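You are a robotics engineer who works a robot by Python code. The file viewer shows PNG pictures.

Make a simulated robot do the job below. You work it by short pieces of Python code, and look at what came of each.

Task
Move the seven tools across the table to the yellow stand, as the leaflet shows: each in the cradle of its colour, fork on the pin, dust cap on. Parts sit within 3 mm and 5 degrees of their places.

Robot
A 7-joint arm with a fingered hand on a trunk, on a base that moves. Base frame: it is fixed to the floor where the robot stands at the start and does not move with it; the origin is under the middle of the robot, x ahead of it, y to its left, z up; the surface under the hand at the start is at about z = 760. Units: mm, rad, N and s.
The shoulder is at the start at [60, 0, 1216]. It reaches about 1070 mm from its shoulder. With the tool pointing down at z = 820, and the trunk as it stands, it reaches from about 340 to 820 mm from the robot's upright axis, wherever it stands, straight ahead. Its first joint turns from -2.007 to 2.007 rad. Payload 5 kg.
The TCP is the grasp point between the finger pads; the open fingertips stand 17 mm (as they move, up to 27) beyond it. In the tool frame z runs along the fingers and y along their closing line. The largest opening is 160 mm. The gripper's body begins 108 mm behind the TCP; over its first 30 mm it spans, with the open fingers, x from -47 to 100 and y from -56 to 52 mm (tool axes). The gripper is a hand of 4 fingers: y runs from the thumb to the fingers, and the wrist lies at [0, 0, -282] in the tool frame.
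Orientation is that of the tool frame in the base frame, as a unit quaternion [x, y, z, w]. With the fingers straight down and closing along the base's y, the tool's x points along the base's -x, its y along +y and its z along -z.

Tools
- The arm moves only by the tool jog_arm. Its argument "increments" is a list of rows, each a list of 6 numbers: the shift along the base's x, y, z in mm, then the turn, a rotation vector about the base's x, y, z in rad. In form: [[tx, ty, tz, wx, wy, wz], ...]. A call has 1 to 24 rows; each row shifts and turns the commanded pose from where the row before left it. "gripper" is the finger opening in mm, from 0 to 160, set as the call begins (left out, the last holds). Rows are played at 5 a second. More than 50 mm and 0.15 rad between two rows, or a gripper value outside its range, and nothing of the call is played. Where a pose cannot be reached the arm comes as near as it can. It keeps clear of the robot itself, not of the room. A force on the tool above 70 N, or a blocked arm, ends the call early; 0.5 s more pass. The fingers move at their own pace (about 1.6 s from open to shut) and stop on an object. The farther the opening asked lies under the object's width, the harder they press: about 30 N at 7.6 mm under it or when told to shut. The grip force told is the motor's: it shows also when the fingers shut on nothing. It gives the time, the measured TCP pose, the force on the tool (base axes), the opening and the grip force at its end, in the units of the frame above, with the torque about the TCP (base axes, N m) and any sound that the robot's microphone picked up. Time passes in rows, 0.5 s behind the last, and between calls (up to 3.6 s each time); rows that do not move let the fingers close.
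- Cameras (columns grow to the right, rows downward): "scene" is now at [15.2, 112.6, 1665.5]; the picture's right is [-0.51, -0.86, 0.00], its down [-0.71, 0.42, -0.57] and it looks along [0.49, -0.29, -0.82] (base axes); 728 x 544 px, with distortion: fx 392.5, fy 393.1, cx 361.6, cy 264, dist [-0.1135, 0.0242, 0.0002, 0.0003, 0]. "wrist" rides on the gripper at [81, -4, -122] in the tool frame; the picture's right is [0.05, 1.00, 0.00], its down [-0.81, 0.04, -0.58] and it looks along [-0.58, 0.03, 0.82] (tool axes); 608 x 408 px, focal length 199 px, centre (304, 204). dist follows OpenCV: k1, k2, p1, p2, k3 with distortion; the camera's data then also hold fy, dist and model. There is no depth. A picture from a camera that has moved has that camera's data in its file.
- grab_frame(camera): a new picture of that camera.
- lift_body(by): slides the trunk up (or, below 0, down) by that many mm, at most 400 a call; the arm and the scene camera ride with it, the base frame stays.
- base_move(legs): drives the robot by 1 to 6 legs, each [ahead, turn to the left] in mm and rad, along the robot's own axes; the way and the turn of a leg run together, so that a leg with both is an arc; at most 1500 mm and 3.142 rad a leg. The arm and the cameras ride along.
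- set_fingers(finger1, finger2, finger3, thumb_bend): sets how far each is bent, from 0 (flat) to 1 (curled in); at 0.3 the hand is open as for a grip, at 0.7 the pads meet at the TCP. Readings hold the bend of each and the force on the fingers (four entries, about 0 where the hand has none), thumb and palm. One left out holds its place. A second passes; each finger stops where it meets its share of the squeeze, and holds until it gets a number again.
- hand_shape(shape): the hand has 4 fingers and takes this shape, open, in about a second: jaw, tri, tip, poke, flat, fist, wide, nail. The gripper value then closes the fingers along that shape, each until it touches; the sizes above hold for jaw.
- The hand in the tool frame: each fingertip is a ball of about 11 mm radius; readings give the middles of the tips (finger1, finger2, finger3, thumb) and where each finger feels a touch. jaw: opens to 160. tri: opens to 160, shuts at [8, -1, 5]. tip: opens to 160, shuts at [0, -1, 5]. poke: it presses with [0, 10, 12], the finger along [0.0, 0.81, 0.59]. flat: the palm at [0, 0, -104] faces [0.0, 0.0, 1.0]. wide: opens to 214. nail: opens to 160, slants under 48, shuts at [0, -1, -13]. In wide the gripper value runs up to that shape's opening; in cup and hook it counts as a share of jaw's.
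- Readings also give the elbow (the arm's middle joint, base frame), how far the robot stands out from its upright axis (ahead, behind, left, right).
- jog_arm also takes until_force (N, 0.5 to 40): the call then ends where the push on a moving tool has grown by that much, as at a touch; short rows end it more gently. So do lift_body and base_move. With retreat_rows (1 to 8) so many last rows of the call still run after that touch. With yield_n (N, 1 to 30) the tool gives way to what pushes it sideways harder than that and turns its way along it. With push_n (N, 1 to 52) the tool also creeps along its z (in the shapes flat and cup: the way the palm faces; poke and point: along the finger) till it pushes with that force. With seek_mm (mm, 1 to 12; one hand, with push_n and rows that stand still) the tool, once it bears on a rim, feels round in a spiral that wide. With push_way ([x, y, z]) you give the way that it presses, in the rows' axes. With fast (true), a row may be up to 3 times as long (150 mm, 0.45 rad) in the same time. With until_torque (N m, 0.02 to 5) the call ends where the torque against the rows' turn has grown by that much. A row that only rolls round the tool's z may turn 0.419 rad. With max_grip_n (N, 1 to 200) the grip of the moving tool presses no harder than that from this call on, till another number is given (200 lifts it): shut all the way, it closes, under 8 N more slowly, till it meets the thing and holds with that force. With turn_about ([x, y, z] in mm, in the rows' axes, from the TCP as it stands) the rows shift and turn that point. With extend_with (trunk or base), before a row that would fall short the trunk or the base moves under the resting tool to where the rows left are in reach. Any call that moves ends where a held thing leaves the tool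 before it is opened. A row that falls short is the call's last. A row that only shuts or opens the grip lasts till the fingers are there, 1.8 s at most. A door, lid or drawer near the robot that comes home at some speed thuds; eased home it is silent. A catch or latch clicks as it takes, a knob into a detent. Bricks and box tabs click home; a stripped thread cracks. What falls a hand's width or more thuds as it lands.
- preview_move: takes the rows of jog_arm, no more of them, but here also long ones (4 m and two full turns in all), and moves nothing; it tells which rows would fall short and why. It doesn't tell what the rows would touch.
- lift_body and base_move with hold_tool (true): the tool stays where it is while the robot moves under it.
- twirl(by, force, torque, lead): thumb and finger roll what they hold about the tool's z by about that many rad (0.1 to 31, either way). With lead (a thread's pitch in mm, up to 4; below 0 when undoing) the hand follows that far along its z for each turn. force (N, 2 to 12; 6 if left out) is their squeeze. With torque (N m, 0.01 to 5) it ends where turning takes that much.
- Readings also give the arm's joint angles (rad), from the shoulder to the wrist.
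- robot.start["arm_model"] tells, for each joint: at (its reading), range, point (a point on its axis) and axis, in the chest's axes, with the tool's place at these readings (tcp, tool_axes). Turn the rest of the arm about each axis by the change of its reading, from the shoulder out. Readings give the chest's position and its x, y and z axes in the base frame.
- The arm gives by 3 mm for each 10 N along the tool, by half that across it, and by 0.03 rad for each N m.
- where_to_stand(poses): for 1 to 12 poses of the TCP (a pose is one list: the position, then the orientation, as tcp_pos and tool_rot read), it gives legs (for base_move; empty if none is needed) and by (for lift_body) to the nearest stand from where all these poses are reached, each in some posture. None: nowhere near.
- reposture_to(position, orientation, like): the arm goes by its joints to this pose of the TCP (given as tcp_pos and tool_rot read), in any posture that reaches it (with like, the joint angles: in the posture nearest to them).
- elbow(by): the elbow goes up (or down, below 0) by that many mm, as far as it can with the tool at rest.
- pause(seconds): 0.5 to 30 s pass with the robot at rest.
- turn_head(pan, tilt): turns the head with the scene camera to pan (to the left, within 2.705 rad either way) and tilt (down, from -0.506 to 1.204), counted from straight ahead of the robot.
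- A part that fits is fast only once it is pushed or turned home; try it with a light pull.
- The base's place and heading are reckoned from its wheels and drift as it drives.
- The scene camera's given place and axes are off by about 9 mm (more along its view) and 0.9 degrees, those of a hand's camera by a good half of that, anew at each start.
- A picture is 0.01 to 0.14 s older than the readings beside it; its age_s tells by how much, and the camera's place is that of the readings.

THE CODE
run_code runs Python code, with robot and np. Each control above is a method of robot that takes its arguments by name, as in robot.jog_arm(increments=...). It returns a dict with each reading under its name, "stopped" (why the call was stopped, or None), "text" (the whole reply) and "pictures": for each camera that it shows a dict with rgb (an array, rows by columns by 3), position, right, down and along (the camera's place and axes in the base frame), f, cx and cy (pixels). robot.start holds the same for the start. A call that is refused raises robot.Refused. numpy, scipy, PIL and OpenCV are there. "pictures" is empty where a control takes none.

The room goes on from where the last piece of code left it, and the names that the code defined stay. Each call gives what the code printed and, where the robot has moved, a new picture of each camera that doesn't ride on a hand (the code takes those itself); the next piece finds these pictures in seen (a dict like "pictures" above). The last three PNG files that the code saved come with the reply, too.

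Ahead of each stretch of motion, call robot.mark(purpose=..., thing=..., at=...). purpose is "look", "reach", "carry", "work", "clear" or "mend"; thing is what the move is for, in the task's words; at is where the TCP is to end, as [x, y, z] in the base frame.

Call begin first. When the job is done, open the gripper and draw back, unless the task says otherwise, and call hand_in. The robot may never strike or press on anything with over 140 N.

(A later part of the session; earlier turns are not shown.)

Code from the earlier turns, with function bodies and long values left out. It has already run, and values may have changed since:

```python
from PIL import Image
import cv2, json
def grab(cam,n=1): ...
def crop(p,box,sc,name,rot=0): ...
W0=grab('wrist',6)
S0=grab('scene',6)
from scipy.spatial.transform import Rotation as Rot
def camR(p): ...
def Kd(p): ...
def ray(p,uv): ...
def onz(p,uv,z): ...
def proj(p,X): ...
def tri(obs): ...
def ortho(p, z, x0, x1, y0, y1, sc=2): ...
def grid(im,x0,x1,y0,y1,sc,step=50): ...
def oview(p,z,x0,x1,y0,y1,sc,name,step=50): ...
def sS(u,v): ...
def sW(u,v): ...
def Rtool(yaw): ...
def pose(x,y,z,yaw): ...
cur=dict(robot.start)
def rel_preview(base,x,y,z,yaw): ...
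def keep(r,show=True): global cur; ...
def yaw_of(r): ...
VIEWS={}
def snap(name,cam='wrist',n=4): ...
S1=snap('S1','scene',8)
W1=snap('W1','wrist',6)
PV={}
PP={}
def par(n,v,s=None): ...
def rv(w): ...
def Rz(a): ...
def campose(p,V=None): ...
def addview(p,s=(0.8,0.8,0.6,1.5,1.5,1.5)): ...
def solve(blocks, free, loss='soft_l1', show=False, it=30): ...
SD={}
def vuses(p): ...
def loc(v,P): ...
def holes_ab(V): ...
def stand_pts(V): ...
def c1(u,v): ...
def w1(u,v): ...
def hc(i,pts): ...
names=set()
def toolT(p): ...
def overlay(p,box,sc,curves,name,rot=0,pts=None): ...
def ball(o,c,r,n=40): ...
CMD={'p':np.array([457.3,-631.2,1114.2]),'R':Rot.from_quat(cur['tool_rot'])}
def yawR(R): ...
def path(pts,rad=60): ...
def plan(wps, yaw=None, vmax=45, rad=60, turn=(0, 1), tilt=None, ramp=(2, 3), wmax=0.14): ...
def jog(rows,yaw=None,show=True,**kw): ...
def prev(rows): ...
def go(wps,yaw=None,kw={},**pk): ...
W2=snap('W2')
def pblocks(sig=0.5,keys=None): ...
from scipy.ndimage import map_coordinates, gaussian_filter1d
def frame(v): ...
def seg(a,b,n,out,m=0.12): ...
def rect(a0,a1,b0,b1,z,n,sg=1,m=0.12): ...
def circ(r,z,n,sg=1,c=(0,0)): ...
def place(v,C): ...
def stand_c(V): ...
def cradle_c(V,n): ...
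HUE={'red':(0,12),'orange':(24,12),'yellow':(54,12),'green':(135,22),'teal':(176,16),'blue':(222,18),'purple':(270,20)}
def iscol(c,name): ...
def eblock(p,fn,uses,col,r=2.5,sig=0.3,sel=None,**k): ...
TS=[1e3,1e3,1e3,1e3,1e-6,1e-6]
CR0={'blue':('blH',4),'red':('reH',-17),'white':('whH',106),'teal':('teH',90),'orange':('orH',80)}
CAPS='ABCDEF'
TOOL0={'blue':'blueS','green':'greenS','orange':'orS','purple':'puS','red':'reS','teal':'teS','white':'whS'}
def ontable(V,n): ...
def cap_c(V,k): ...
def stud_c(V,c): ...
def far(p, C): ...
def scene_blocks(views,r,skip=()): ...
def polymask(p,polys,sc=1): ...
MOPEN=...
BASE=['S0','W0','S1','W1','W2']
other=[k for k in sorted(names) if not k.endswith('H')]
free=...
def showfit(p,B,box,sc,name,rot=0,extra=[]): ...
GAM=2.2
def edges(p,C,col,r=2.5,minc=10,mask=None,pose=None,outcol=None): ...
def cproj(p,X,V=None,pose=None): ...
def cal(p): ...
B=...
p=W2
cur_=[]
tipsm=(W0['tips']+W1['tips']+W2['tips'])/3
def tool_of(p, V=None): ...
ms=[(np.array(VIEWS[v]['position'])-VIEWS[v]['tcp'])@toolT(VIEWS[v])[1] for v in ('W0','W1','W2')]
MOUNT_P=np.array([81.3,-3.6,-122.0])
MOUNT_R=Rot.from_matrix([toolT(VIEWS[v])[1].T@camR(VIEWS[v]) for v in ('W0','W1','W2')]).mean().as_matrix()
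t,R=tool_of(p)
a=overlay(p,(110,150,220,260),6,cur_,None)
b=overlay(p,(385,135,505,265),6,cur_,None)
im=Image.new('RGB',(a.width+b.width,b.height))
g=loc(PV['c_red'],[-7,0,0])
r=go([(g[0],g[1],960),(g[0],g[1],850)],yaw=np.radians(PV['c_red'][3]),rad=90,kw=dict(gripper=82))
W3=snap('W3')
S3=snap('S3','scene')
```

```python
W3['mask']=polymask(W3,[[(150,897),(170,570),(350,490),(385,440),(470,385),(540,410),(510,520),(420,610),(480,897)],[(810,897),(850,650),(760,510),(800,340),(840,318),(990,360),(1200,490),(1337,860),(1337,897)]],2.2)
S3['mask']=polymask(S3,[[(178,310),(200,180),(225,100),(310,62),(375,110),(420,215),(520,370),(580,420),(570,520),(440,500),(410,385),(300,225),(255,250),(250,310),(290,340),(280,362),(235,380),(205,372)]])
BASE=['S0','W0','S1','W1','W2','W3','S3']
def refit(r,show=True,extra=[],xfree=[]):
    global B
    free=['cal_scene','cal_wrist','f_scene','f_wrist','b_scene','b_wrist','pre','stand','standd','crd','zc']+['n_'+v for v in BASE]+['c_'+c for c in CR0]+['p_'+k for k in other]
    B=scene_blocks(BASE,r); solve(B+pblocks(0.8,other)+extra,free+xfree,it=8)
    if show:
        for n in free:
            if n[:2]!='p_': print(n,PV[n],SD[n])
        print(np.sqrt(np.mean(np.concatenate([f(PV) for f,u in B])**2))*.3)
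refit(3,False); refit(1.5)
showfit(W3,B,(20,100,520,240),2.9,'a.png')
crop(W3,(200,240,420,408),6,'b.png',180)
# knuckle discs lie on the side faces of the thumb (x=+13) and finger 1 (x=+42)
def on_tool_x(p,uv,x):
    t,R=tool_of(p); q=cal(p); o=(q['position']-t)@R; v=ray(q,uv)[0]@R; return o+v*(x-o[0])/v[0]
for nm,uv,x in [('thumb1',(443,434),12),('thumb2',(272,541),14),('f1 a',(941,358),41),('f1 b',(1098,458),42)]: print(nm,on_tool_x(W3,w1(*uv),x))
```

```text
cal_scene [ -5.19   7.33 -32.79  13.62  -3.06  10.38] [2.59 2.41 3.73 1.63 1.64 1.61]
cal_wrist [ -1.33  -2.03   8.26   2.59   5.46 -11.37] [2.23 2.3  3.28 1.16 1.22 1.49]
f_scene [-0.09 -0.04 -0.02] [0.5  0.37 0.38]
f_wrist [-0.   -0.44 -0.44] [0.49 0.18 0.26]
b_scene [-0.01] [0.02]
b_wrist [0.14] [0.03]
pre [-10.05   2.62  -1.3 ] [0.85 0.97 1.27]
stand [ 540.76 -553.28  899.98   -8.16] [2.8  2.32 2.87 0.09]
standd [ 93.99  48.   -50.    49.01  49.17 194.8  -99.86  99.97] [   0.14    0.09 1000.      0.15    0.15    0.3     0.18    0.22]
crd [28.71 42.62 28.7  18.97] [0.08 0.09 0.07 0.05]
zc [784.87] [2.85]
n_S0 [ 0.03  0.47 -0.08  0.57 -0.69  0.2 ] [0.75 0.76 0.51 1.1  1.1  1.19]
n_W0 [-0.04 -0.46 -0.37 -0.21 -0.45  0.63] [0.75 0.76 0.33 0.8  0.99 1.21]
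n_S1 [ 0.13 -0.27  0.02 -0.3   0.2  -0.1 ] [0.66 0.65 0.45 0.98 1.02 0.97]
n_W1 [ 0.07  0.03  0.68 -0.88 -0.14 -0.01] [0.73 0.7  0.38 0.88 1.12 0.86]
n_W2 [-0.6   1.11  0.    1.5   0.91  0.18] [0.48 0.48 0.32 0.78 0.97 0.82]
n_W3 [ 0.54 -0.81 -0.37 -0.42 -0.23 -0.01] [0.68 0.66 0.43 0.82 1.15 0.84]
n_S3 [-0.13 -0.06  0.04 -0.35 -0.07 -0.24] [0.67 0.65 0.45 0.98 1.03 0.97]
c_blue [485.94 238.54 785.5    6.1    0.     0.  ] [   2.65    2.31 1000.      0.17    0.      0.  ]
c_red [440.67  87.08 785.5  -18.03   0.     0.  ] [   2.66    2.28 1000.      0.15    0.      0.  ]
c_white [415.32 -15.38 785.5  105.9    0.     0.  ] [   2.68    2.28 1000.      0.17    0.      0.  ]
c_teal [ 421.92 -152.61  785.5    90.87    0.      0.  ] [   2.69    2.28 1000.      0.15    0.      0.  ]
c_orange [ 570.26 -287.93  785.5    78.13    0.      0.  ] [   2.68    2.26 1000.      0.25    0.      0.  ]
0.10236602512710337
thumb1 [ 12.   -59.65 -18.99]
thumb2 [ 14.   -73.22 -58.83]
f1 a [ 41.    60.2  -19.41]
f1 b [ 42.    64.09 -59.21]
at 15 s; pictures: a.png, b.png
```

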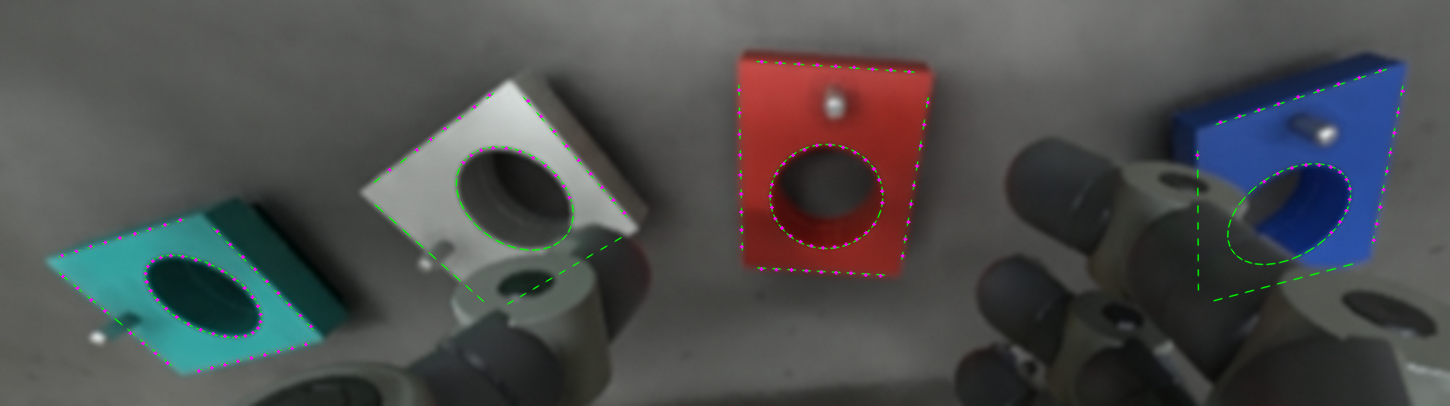

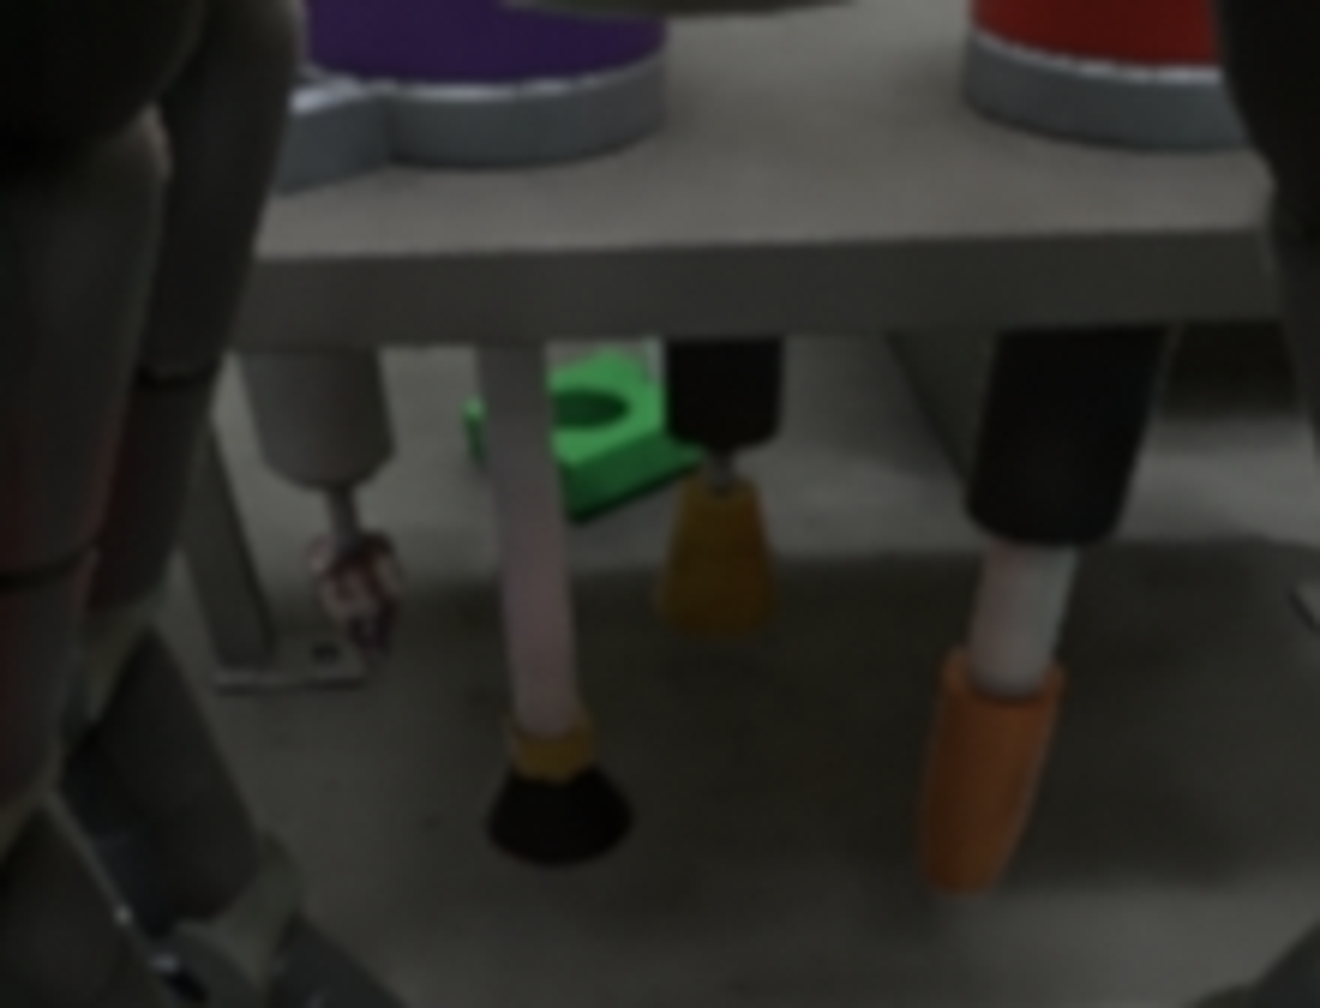

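```python
def meas_pose(p):
    return tool_of(p)
def aim(p,target,yaw=None):
    # commanded position that brings the tool, as seen in view p, to the target
    t,R=tool_of(p); return CMD['p']+(np.array(target)-t)
def grasp_pt(v,a,z):
    g=loc([v[0],v[1],0,v[3]],[a,1.2,0]); g[2]=z; return g
g=grasp_pt(PV['c_red'],-7,785.5); print(g,tool_of(W3)[0],CMD['p'])
r=go([aim(W3,g)],yaw=np.radians(PV['c_red'][3]),vmax=22,kw=dict(gripper=74))
r=jog([[0]*6],gripper=48); print(r['text'])
W4=snap('W4'); addview(W4)
crop(W4,(180,90,430,290),5,'b.png')
```

```text
[434.38  90.39 785.5 ] [435.2   88.21 850.11] [433.59  87.31 850.  ]
t 16.4 tcp [432.4, 89.0, 784.9] yaw -18.1 F [-0.5, 0.2, 0.8] T [-0.03, -0.01, 0.0] gap 73.6 grip 0.0 stop None
   cmd [432.77  89.49 785.39] -18.0 meas-cmd [-0.37 -0.49 -0.49] [-1.66  2.29 -0.47] q [-0.799, 0.913, 0.229, 1.927, -0.634, 0.421, -0.115]
t 17.5 tcp [432.5, 89.1, 784.8] yaw -18.1 F [0.8, -0.4, 0.1] T [-0.02, 0.0, 0.02] gap 52.9 grip 22.3 stop None
   cmd [432.77  89.49 785.39] -18.0 meas-cmd [-0.27 -0.39 -0.59] [ 0.31  1.97 -0.47] q [-0.799, 0.913, 0.229, 1.929, -0.634, 0.421, -0.115]
t: 17.5
tcp_pos: [432.5, 89.1, 784.8]
tool_rot: [0.157, 0.988, 0.0, -0.001]
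force: [0.8, -0.4, 0.1]
mean force: [-0.07, 0.11, -0.03]
ft_torque: [-0.02, 0.0, 0.02]
finger_gap: 52.9
grip_force: 22.3
shape: jaw
bend: [0.57, 0.57, 0.57, 0.57]
finger forces: [8.4, 8.3, 8.4, 0.0, 25.0, 0.1]
fingertips: [[29.8, 36.9, 5.8], [0.0, 36.7, 6.2], [-29.9, 37.0, 5.8], [-0.4, -38.4, 3.7]]
touch: [[30.8, 29.2, 5.9], [0.8, 29.1, 6.3], [-29.4, 29.7, 6.1], [-0.4, -28.7, 4.0]]
joint angles: [-0.799, 0.913, 0.229, 1.929, -0.634, 0.421, -0.115]
elbow: [357.7, -64.3, 1422.1]
joints allow a turn about the tool's z of: [4.712, -3.142]
trunk travel left (down, up): [-825.0, 165.0]
robot x, y, heading: [34.0, -246.9, -0.2]
stands out: [384.0, 302.0, 495.0, 345.0]
chest position: [35.4, -249.6, 1216.6]
chest axes: [[0.9809, -0.1943, -0.0001], [0.1943, 0.9809, -0.0003], [0.0001, 0.0002, 1.0]]
head pan, tilt: [-0.028, 1.0]
at 17 s; pictures: scene, b.png
```

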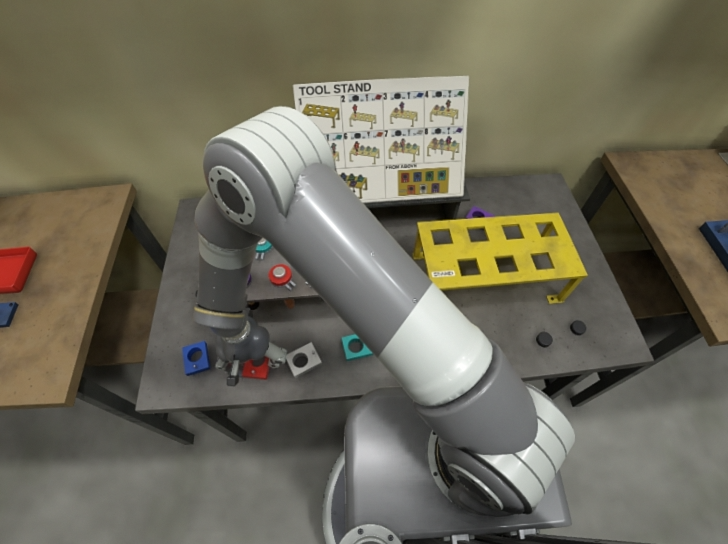

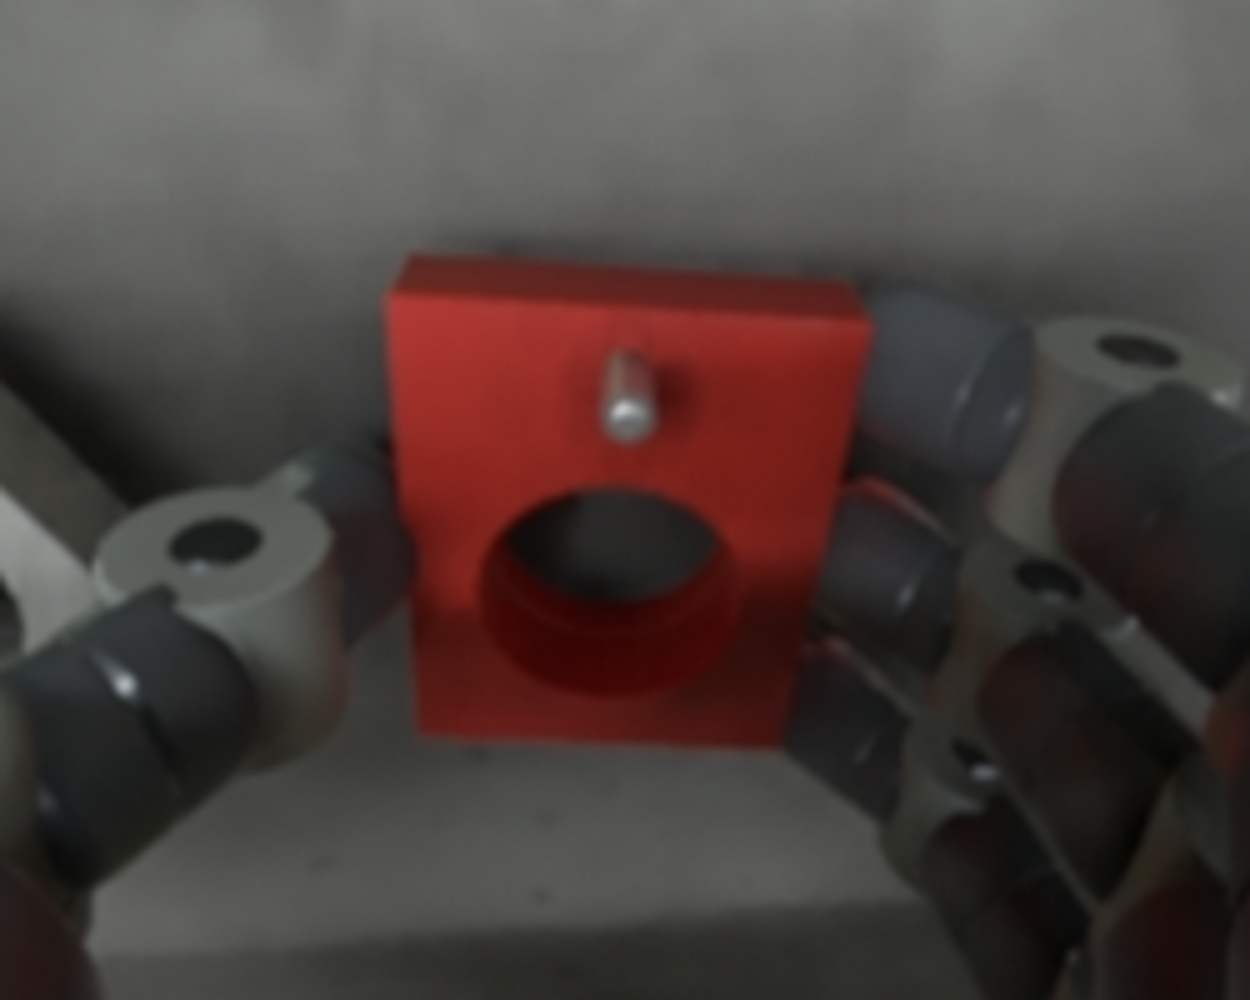

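```python
def fit_obj(p,name,init,fn,col,sig=(5,5,5,5,2,2),rs=(4,2,1.5),uses=(),xfree=(),show=True,**k):
    par(name,init,sig)
    for r in rs:
        b=eblock(p,lambda V:fn(V,name),[name,*uses],col,r,**k)
        solve([b],[name,*xfree],it=8)
    if show: print(name,PV[name],'+-',SD[name],'n',len(b[0].uv),'rms %.2f'%(np.sqrt(np.mean(b[0](PV)**2))*b[0].sig))
    return b
def in_tool(p,v):
    t,R=tool_of(p); o,M=frame(v); return (o-t)@R, R.T@M
def to_v(o,M):
    y=np.arctan2(M[1,0],M[0,0]); w=Rot.from_matrix(M@Rz(-y)).as_rotvec(); y+=w[2]; w=Rot.from_matrix(M@Rz(-y)).as_rotvec()
    return np.r_[o,np.degrees([y,w[0],w[1]])]
def from_tool(p,h):
    t,R=tool_of(p); return to_v(t+R@h[0],R@h[1])
v=PV['c_red'].copy(); v[2]=PV['zc'][0]
b=fit_obj(W4,'h',v,cradle_c,'red')
HELD=in_tool(W4,PV['h']); print(HELD)
# plate thickness and pin
q=cal(W4); o,M=frame(PV['h'])
def hit(q,uv,o,n): v=ray(q,uv)[0]; return q['position']+v*((o-q['position'])@n)/(v@n)
def c4(u,v): return np.array([180+(u+.5)/5-.5,90+(v+.5)/5-.5])
print('plate under edge',(hit(q,c4(630,267),o+M@[-PV['crd'][1],0,0],M[:,0])-o)@M)
print('pin foot front',(hit(q,c4(630,350),o,M[:,2])-o)@M,'top',(hit(q,c4(629,418),o+M@[-32,0,0],M[:,0])-o)@M)
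SLOT={'red':0,'blue':1,'green':2,'teal':3,'orange':4,'white':5,'purple':6}
def slot(c,V=None):
    V=V or PV; a,b_=holes_ab(V)[SLOT[c]]; return loc(V['stand'],[a,b_,0])
def tcp_for(h,o,yaw):
    # tool position and yaw (upright tool) that put the held thing's origin at o with that yaw
    M=Rtool(0).as_matrix()@h[1]; y=np.radians(yaw)-np.arctan2(M[1,0],M[0,0])
    y=CMD['yaw']+(y-CMD['yaw']+np.pi)%(2*np.pi)-np.pi
    return np.array(o)-Rtool(y).as_matrix()@h[0],y
T,y=tcp_for(HELD,slot('red')+[0,0,25+12],PV['stand'][3]); print(T,np.degrees(y))
robot.mark(purpose='carry',thing='red cradle',at=list(T-[0,0,22]))
r=go([(CMD['p'][0],CMD['p'][1],905),(470,-160,1000),(T[0],T[1],1000),T],yaw=y,rad=[70,90,50],turn=(0.1,0.85))
W5=snap('W5'); addview(W5); print(r['touch'])
crop(W5,(0,0,608,408),2.2,'b.png')
```

```text
h [439.22  85.42 784.71 -18.12  -1.07  -0.22] +- [0.12 0.07 0.19 0.18 0.38 0.23] n 48 rms 0.16
(array([-6.98, -1.23, -0.33]), array([[-1.  , -0.  ,  0.01],
       [-0.  ,  1.  ,  0.01],
       [-0.01,  0.01, -1.  ]]))
plate under edge [-42.62   0.22 -15.48]
pin foot front [-37.42   0.27  -0.  ] top [-32.     0.38   7.54]
[ 601.55 -418.33  936.64] -8.036759866437107
t 21.7 tcp [602.3, -418.7, 934.3] yaw -8.1 F [-0.9, -0.6, -1.3] T [0.02, -0.01, 0.01] gap 52.5 grip 16.5 stop None
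   cmd [ 601.55 -418.33  936.64] -8.0 meas-cmd [ 0.75 -0.37 -2.34] [-3.99  0.28 -1.92] q [0.367, 0.663, 0.33, 1.85, -0.538, 0.794, -1.674]
[[29.5, 28.7, 5.8], [0.2, 28.8, 5.9], [-29.5, 28.5, 6.1], [0.1, -29.0, 4.0]]
at 22 s; pictures: scene, b.png
```

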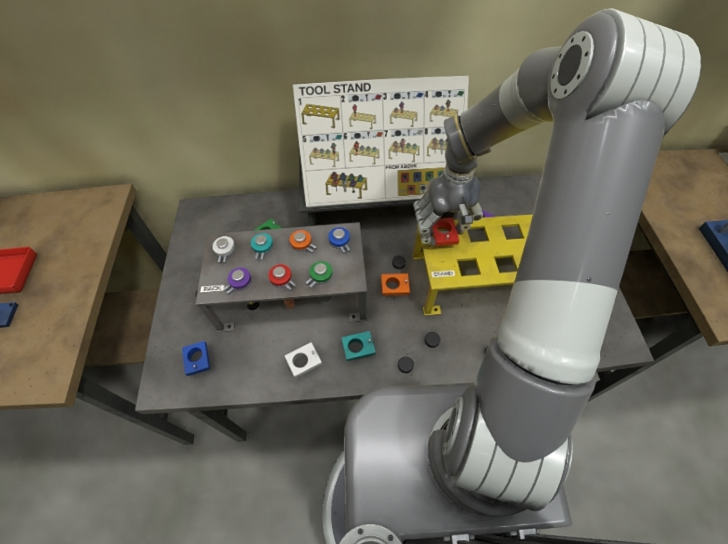

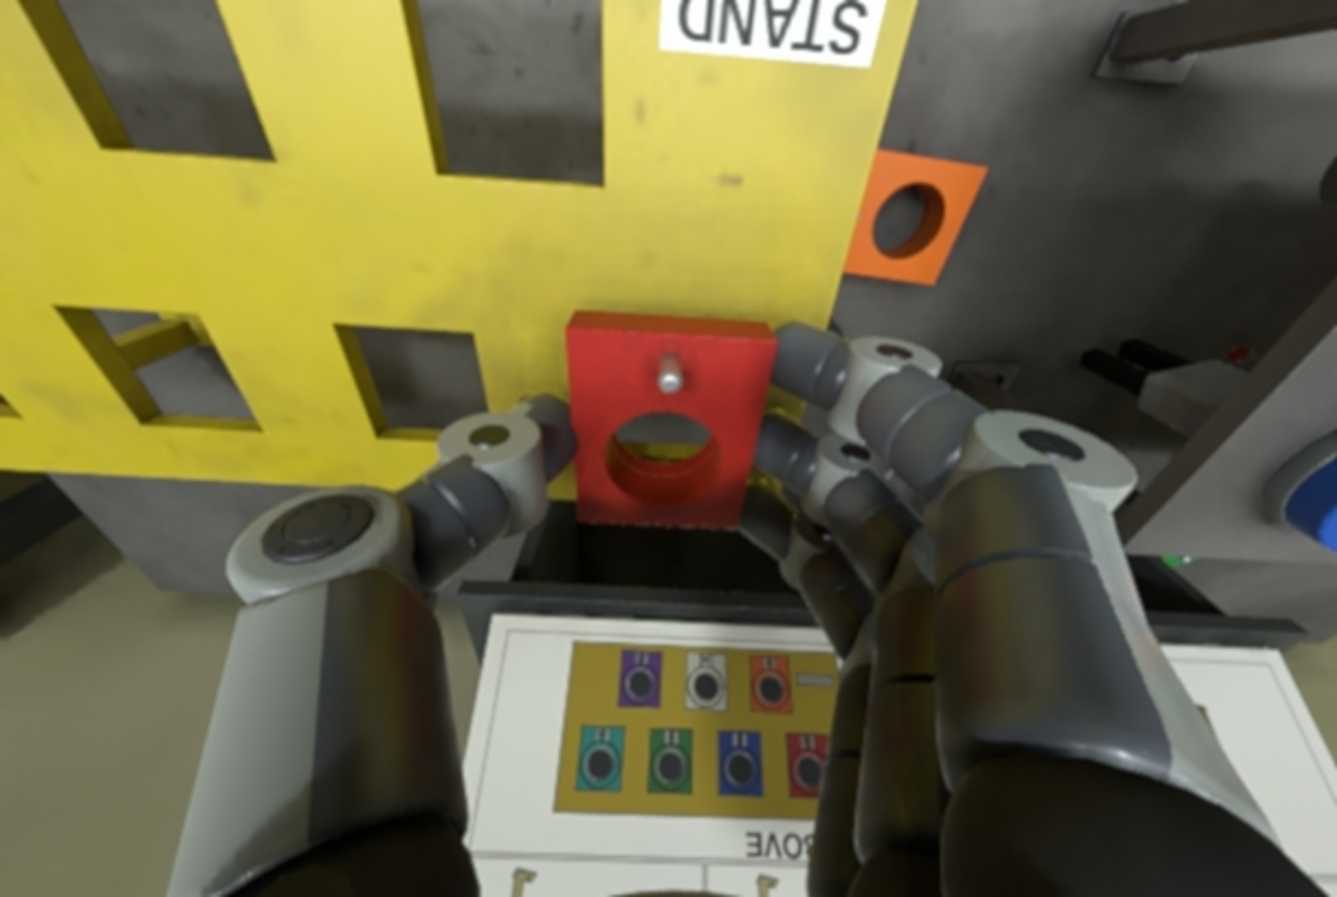

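```python
def handmask(p,grow=3):
    # the fingers as chains of balls, from the fingertip readings
    t,R=tool_of(p); o=campose(p)[0]; m=np.zeros(p['rgb'].shape[:2],np.uint8)
    for i,tip in enumerate(p['tips']):
        sg=-1 if i==3 else 1; y=abs(tip[1])
        ch=[(tip,11),(np.array([tip[0],sg*(y*0.8+19.5),-17]),14),(np.array([tip[0],sg*(y*0.25+(59 if i==3 else 51)),-58]),17),(np.array([tip[0],sg*45,-100]),20)]
        for (a,ra),(b,rb) in zip(ch[:-1],ch[1:]):
            for u in np.linspace(0,1,8):
                c=t+R@(a+(b-a)*u); q=cproj(p,ball(o,c,ra+(rb-ra)*u,16))
                if np.abs(q).max()<3000: cv2.fillConvexPoly(m,cv2.convexHull(np.round(q).astype(np.int32)),1)
    return cv2.dilate(m,np.ones((2*grow+1,)*2,np.uint8)).astype(bool) if grow else m.astype(bool)
def hullmask(p,X,grow=2):
    m=np.zeros(p['rgb'].shape[:2],np.uint8); q=cproj(p,X)
    if ((np.asarray(X)-campose(p)[0])@campose(p)[1][:,2]).min()<10: return m.astype(bool)
    cv2.fillConvexPoly(m,cv2.convexHull(np.round(q).astype(np.int32)),1)
    return cv2.dilate(m,np.ones((2*grow+1,)*2,np.uint8)).astype(bool)
def cradle_box(v):
    d=PV['crd']; return loc(v,[[a,b,z] for a in(-d[1],d[0]) for b in(-d[2],d[2]) for z in(0,-16)])
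def reg_stand(p,mask,show=True,extra=lambda r:[]):
    # place the view on the stand
    par('n_'+p['name'],np.zeros(6),(1.5,1.5,1.5,2.5,2.5,2.5))
    for r in (4,2,1.5):
        b=eblock(p,stand_c,[],'yellow',r,mask=mask); ex=extra(r); solve([b]+ex,['n_'+p['name']],it=6)
    p['sb']=b
    if show: print('view',PV['n_'+p['name']],'+-',SD['n_'+p['name']],'n',len(b[0].uv),'rms %.2f'%(np.sqrt(np.mean(b[0](PV)**2))*b[0].sig))
    return [b]+ex
p=W5; m=handmask(p)|hullmask(p,cradle_box(from_tool(p,HELD)))
bs=reg_stand(p,m)
b=fit_obj(p,'h',from_tool(p,HELD),cradle_c,'red'); print(in_tool(p,PV['h']))
print('slot',slot('red'),PV['stand'][3],'tool',tool_of(p)[0])
im=p['rgb'].copy(); im[m]=(im[m]*0.6+np.array([0,0,100])).astype(np.uint8)
q=dict(p); q['rgb']=im
showfit(p,bs+[b],(0,0,450,270),3.1,'a.png'); crop(q,(0,0,608,408),1.5,'b.png')
```

```text
Traceback (most recent call last):
  File "code18", line 28, in <module>
    p=W5; m=handmask(p)|hullmask(p,cradle_box(from_tool(p,HELD)))
            ~~~~~~~~^^^
  File "code18", line 4, in handmask
    t,R=tool_of(p); o=campose(p)[0]; m=np.zeros(p['rgb'].shape[:2],np.uint8)
        ~~~~~~~^^^
  File "code13", line 47, in tool_of
    R=p['R0']@MOUNT_R.T; o=np.array(p['position'])-R@MOUNT_P
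      ~^^^^^^
KeyError: 'R0'
at 22 s; pictures: none, as the robot has not moved
```

```python
def snap(name=None,cam='wrist',n=4):
    name=name or ('W' if cam=='wrist' else 'S')+str(len(VIEWS))+'_'
    p=grab(cam,n); p['name']=name
    p['tcp']=np.array(cur['tcp_pos']); p['quat']=np.array(cur['tool_rot']); p['q']=np.array(cur['joint angles']); p['tips']=np.array(cur['fingertips']); p['gap']=cur['finger_gap']
    p['touch']=cur.get('touch'); p['R0']=camR(p); p['cmd']=CMD['p'].copy(); p['cmdR']=CMD['R']
    VIEWS[name]=p; addview(p); return p
W5['R0']=camR(W5)
p=W5; m=handmask(p)|hullmask(p,cradle_box(from_tool(p,HELD)))
bs=reg_stand(p,m)
b=fit_obj(p,'h',from_tool(p,HELD),cradle_c,'red'); print(in_tool(p,PV['h']))
print('slot',slot('red'),PV['stand'][3],'tool',tool_of(p)[0])
im=p['rgb'].copy(); im[m]=(im[m]*0.6+np.array([0,0,100])).astype(np.uint8)
q=dict(p); q['rgb']=im
showfit(p,bs+[b],(0,0,450,270),3.1,'a.png'); crop(q,(0,0,608,408),1.5,'b.png')
```

```text
view [ 0.48  0.48  0.25  0.64 -0.41  2.2 ] +- [0.09 0.06 0.13 0.66 0.96 0.5 ] n 89 rms 0.12
h [ 609.26 -421.23  935.58   -8.09   -0.51   -0.72] +- [0.12 0.05 0.18 0.16 0.36 0.21] n 52 rms 0.27
(array([-7.18, -1.7 , -0.26]), array([[-1.  , -0.  ,  0.02],
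       [-0.  ,  1.  ,  0.  ],
       [-0.02,  0.  , -1.  ]]))
slot [ 608.29 -420.53  899.98] -8.159419172390463 tool [ 602.38 -418.55  935.32]
at 22 s; pictures: a.png, b.png
```

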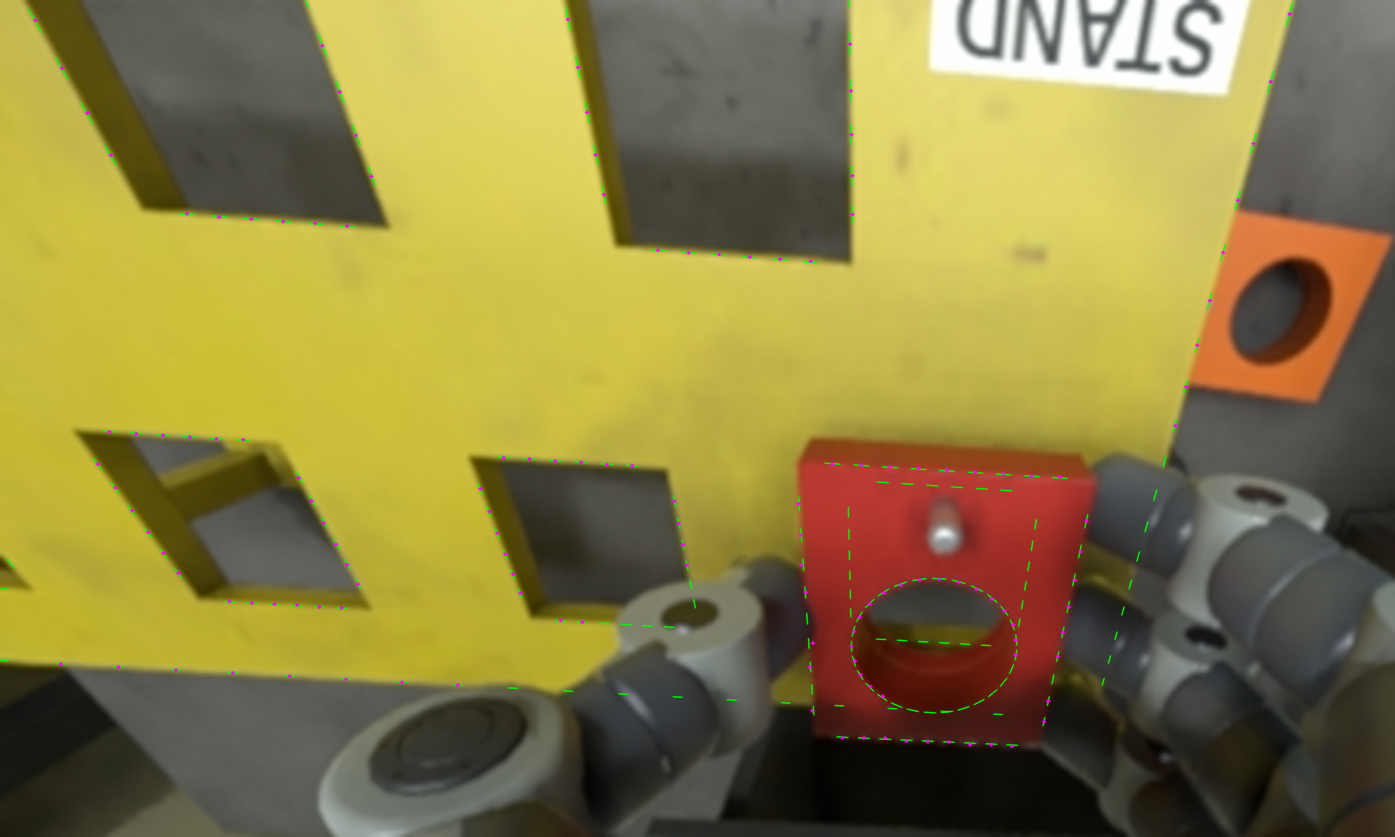

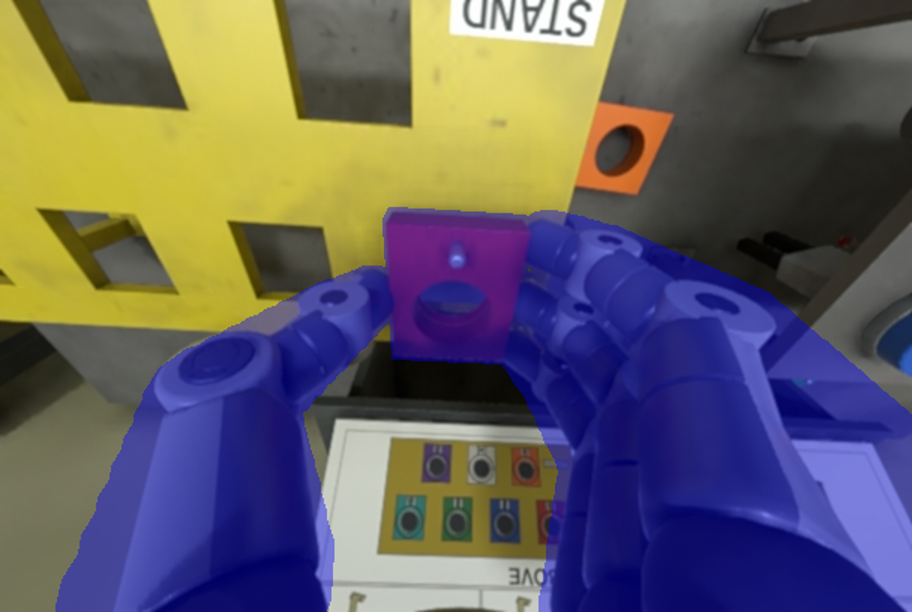

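```python
def resync(r):
    CMD['p']=np.array(r['tcp_pos'],float)
def lower(dxy,dz,dyaw=0,until=7,first=4,step=4,tilt=(0,0),**kw):
    rows=[[dxy[0],dxy[1],-first,tilt[0],tilt[1],dyaw]]; rest=dz-first; n=int(np.ceil(rest/step))
    w=np.ones(n); w[-1]=.5
    rows+=[[0,0,-rest*k/w.sum(),0,0,0] for k in w]
    r=jog(rows,until_force=until,**kw)
    if r['stopped']: resync(r)
    return r
v=PV['h']; bot=loc(v,[0,0,-22]); d=slot('red')-bot; print(d)
r=lower(d[:2],v[2]-900-17.3,np.radians(PV['stand'][3]-v[3])); print(r['text'])
p=snap(); m=handmask(p)|hullmask(p,cradle_box(from_tool(p,HELD))); bs=reg_stand(p,m)
b=fit_obj(p,'h',from_tool(p,HELD),cradle_c,'red'); print(in_tool(p,PV['h']),PV['h'][:3]-slot('red'))
showfit(p,bs+[b],(150,90,450,270),4.5,'a.png')
```

```text
[ -1.24   0.89 -13.6 ]
t 22.9 tcp [600.1, -419.3, 918.1] yaw -8.1 F [1.0, -0.3, 2.7] T [0.13, 0.02, -0.03] gap 52.5 grip 17.4 stop None
   cmd [ 600.31 -417.44  918.37] -8.1 meas-cmd [-0.21 -1.86 -0.27] [-3.99  0.28 -0.72] q [0.36, 0.688, 0.319, 1.857, -0.539, 0.754, -1.651]
t: 22.9
tcp_pos: [600.1, -419.3, 918.1]
tool_rot: [0.071, 0.997, -0.002, 0.0]
force: [1.0, -0.3, 2.7]
ft_torque: [0.13, 0.02, -0.03]
finger_gap: 52.5
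grip_force: 17.4
shape: jaw
bend: [0.57, 0.57, 0.57, 0.57]
finger forces: [7.9, 7.1, 6.6, 0.0, 18.2, 0.0]
fingertips: [[29.8, 36.9, 5.8], [0.0, 36.7, 6.2], [-29.9, 37.0, 5.8], [-0.7, -38.6, 4.6]]
touch: [[29.8, 30.6, 9.3], [-0.4, 30.0, 7.8], [-30.0, 29.2, 8.2], [0.1, -28.6, 4.4]]
joint angles: [0.36, 0.688, 0.319, 1.857, -0.539, 0.754, -1.651]
elbow: [335.2, -393.0, 1488.4]
joints allow a turn about the tool's z of: [6.283, -1.571]
trunk travel left (down, up): [-825.0, 165.0]
robot x, y, heading: [34.0, -246.9, -0.2]
stands out: [647.0, 302.0, 345.0, 345.0]
chest position: [35.3, -249.8, 1216.7]
chest axes: [[0.9809, -0.1943, 0.0], [0.1943, 0.9809, 0.0], [0.0, 0.0, 1.0]]
head pan, tilt: [-0.028, 1.0]
view [-0.81 -0.49  1.48 -1.48 -0.54  2.22] +- [0.07 0.06 0.12 0.62 1.06 0.49] n 80 rms 0.12
h [ 607.21 -420.71  920.07   -8.04   -0.66   -0.17] +- [0.12 0.05 0.17 0.16 0.42 0.27] n 47 rms 0.25
(array([-7.02, -1.67, -0.23]), array([[-1.  , -0.  ,  0.  ],
       [-0.  ,  1.  ,  0.01],
       [-0.  ,  0.01, -1.  ]])) [-1.08 -0.18 20.09]
at 23 s; pictures: scene, a.png
```

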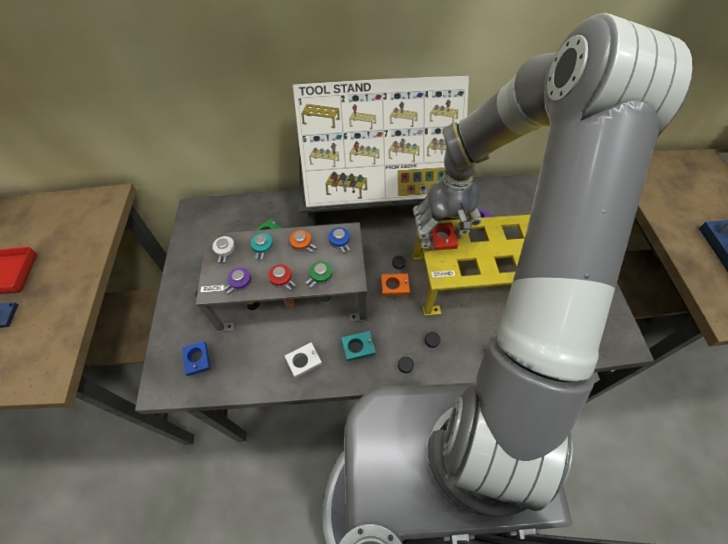

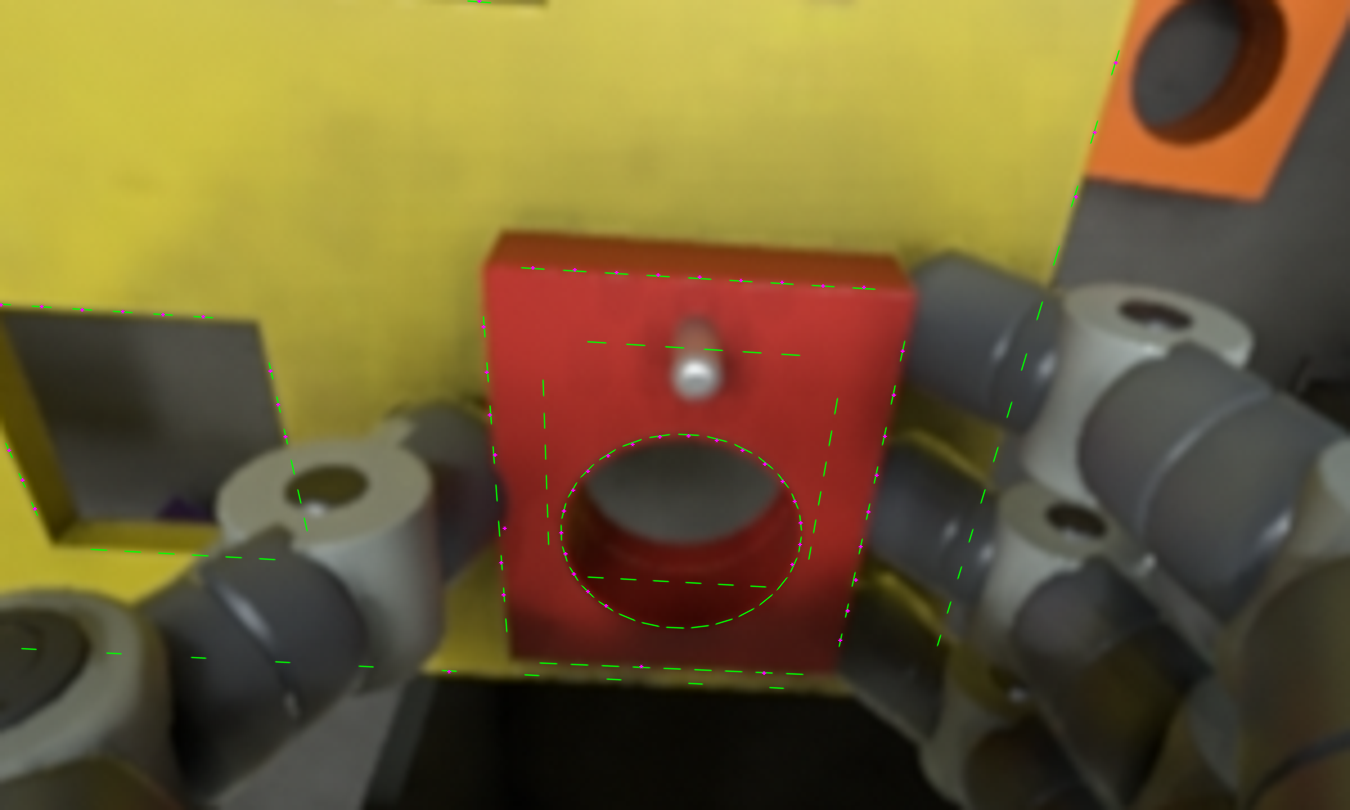

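```python
a=grid(ortho(cal(W2),922,500,720,-230,150,3.5),500,720,-230,150,3.5,50); Image.fromarray(a).save('a.png')
a=grid(ortho(cal(S1),922,500,720,-230,150,3.5),500,720,-230,150,3.5,50); Image.fromarray(a).save('b.png')
```

```text
at 23 s; pictures: a.png, b.png
```

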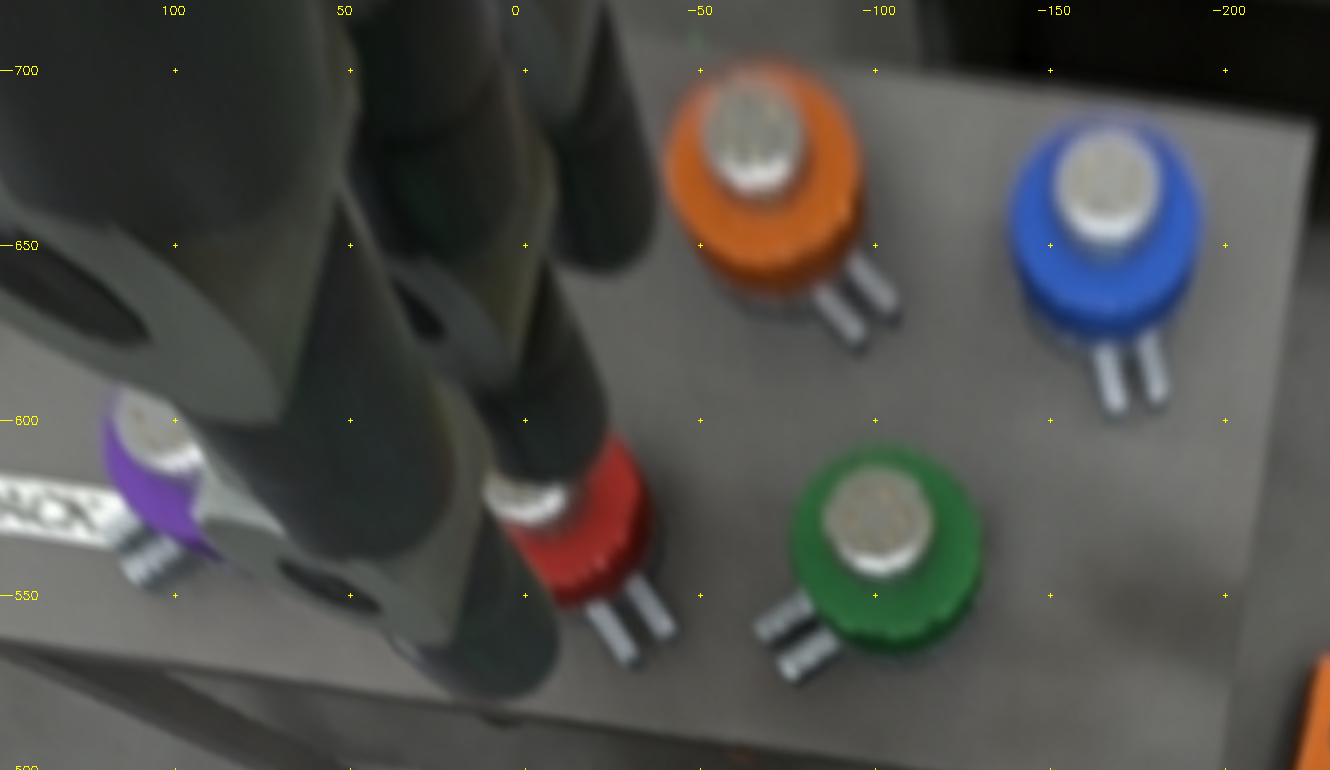

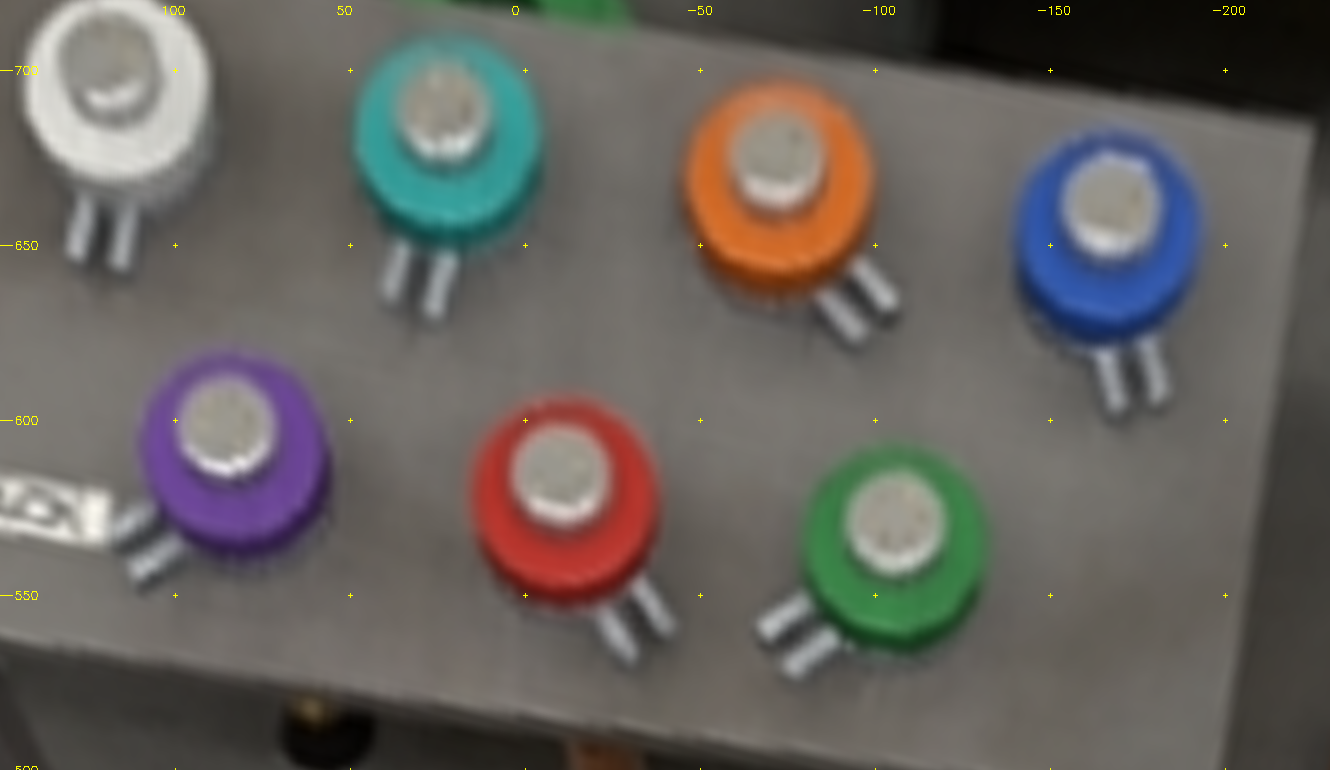

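```python
par('td',[26,15,13.3,22,3.5,9,46],[2,4,2,4,1.5,1.5,3])  # collar r, collar top, stud r, stud top, fork inner, outer, tip ; origin at the fork's top
TY={'blue':11,'green':-55,'orange':39,'purple':-55,'red':31,'teal':-12,'white':-7}
par('zt',[922.])
for c,y in TY.items(): par('t_'+c,[*PV['p_'+TOOL0[c]][:2],922,y,0,0],TS)
def collar_c(V,n): d=V['td']; return place(V[n],circ(d[0],d[1],36))
def studtop_c(V,n): d=V['td']; return place(V[n],circ(d[2],d[3],24))
def studbase_c(V,n): d=V['td']; return place(V[n],circ(d[2],d[1],24))
def fork_c(V,n):
    d=V['td']; C=[]
    for s_ in (1,-1):
        C+=[seg((-30,s_*d[4],0),(-d[6],s_*d[4],0),5,(0,-s_,0),.15),seg((-30,s_*d[5],0),(-d[6],s_*d[5],0),5,(0,s_,0),.15),seg((-d[6],s_*d[4],0),(-d[6],s_*d[5],0),1,(-1,0,0),.5)]
    return place(V[n],np.concatenate(C))
def onrack(V,n):
    V=dict(V); v=V[n].copy(); v[2]=V['zt'][0]; V[n]=v; return V
def tool_blocks(p,n,c,r,mask=None,wrap=lambda V,n:V,uses=()):
    U=[n,'td',*uses]; out=[]
    isc=(lambda x:iscol(x,c))
    f=lambda V:collar_c(wrap(V,n),n); out.append(eblock(p,f,U,c,r,mask=mask))
    if c!='white':
        f=lambda V:studtop_c(wrap(V,n),n); out.append(eblock(p,f,U,'steel',r,mask=mask,outcol=isc,sel=far(p,f(PV))))
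        f=lambda V:studbase_c(wrap(V,n),n); out.append(eblock(p,f,U,'any',min(r,2),mask=mask,outcol=isc,sel=~far(p,f(PV)),sig=0.8))
    f=lambda V:fork_c(wrap(V,n),n); out.append(eblock(p,f,U,'steel',min(r,2.5),mask=mask))
    return [b for b in out if len(b[0].uv)>1]
TV=['W0','W2','S0','S1','S3']
for r in (2.5,1.5,1.2):
    TB=sum([tool_blocks(VIEWS[v],'t_'+c,c,r,VIEWS[v]['mask'],onrack,['zt']) for v in TV for c in TY],[])
    solve(TB,['td','zt']+['t_'+c for c in TY],it=8)
for n in ['td','zt']+['t_'+c for c in TY]: print(n,PV[n],SD[n])
showfit(W2,TB,(290,150,530,260),6,'a.png'); showfit(S1,TB,(200,220,365,300),8,'b.png')
```

```text
td [25.57 12.43 12.67 20.49  3.77  8.96 41.64] [0.03 0.16 0.1  0.28 0.04 0.04 0.13]
zt [923.78] [0.12]
t_blue [ 644.7  -165.48  922.     13.36    0.      0.  ] [   0.14    0.08 1000.      0.18    0.      0.  ]
t_green [ 556.76 -105.37  922.    -55.41    0.      0.  ] [   0.11    0.07 1000.      0.22    0.      0.  ]
t_orange [657.55 -72.55 922.    42.74   0.     0.  ] [   0.15    0.09 1000.      0.24    0.      0.  ]
t_purple [583.46  80.5  922.   -56.66   0.     0.  ] [   0.15    0.11 1000.      0.33    0.      0.  ]
t_red [570.52 -12.46 922.    33.56   0.     0.  ] [   0.13    0.08 1000.      0.19    0.      0.  ]
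t_teal [670.93  20.23 922.   -17.98   0.     0.  ] [   0.18    0.12 1000.      0.26    0.      0.  ]
t_white [684.41 113.16 922.   -12.53   0.     0.  ] [   0.19    0.13 1000.      0.3     0.      0.  ]
at 23 s; pictures: a.png, b.png
```

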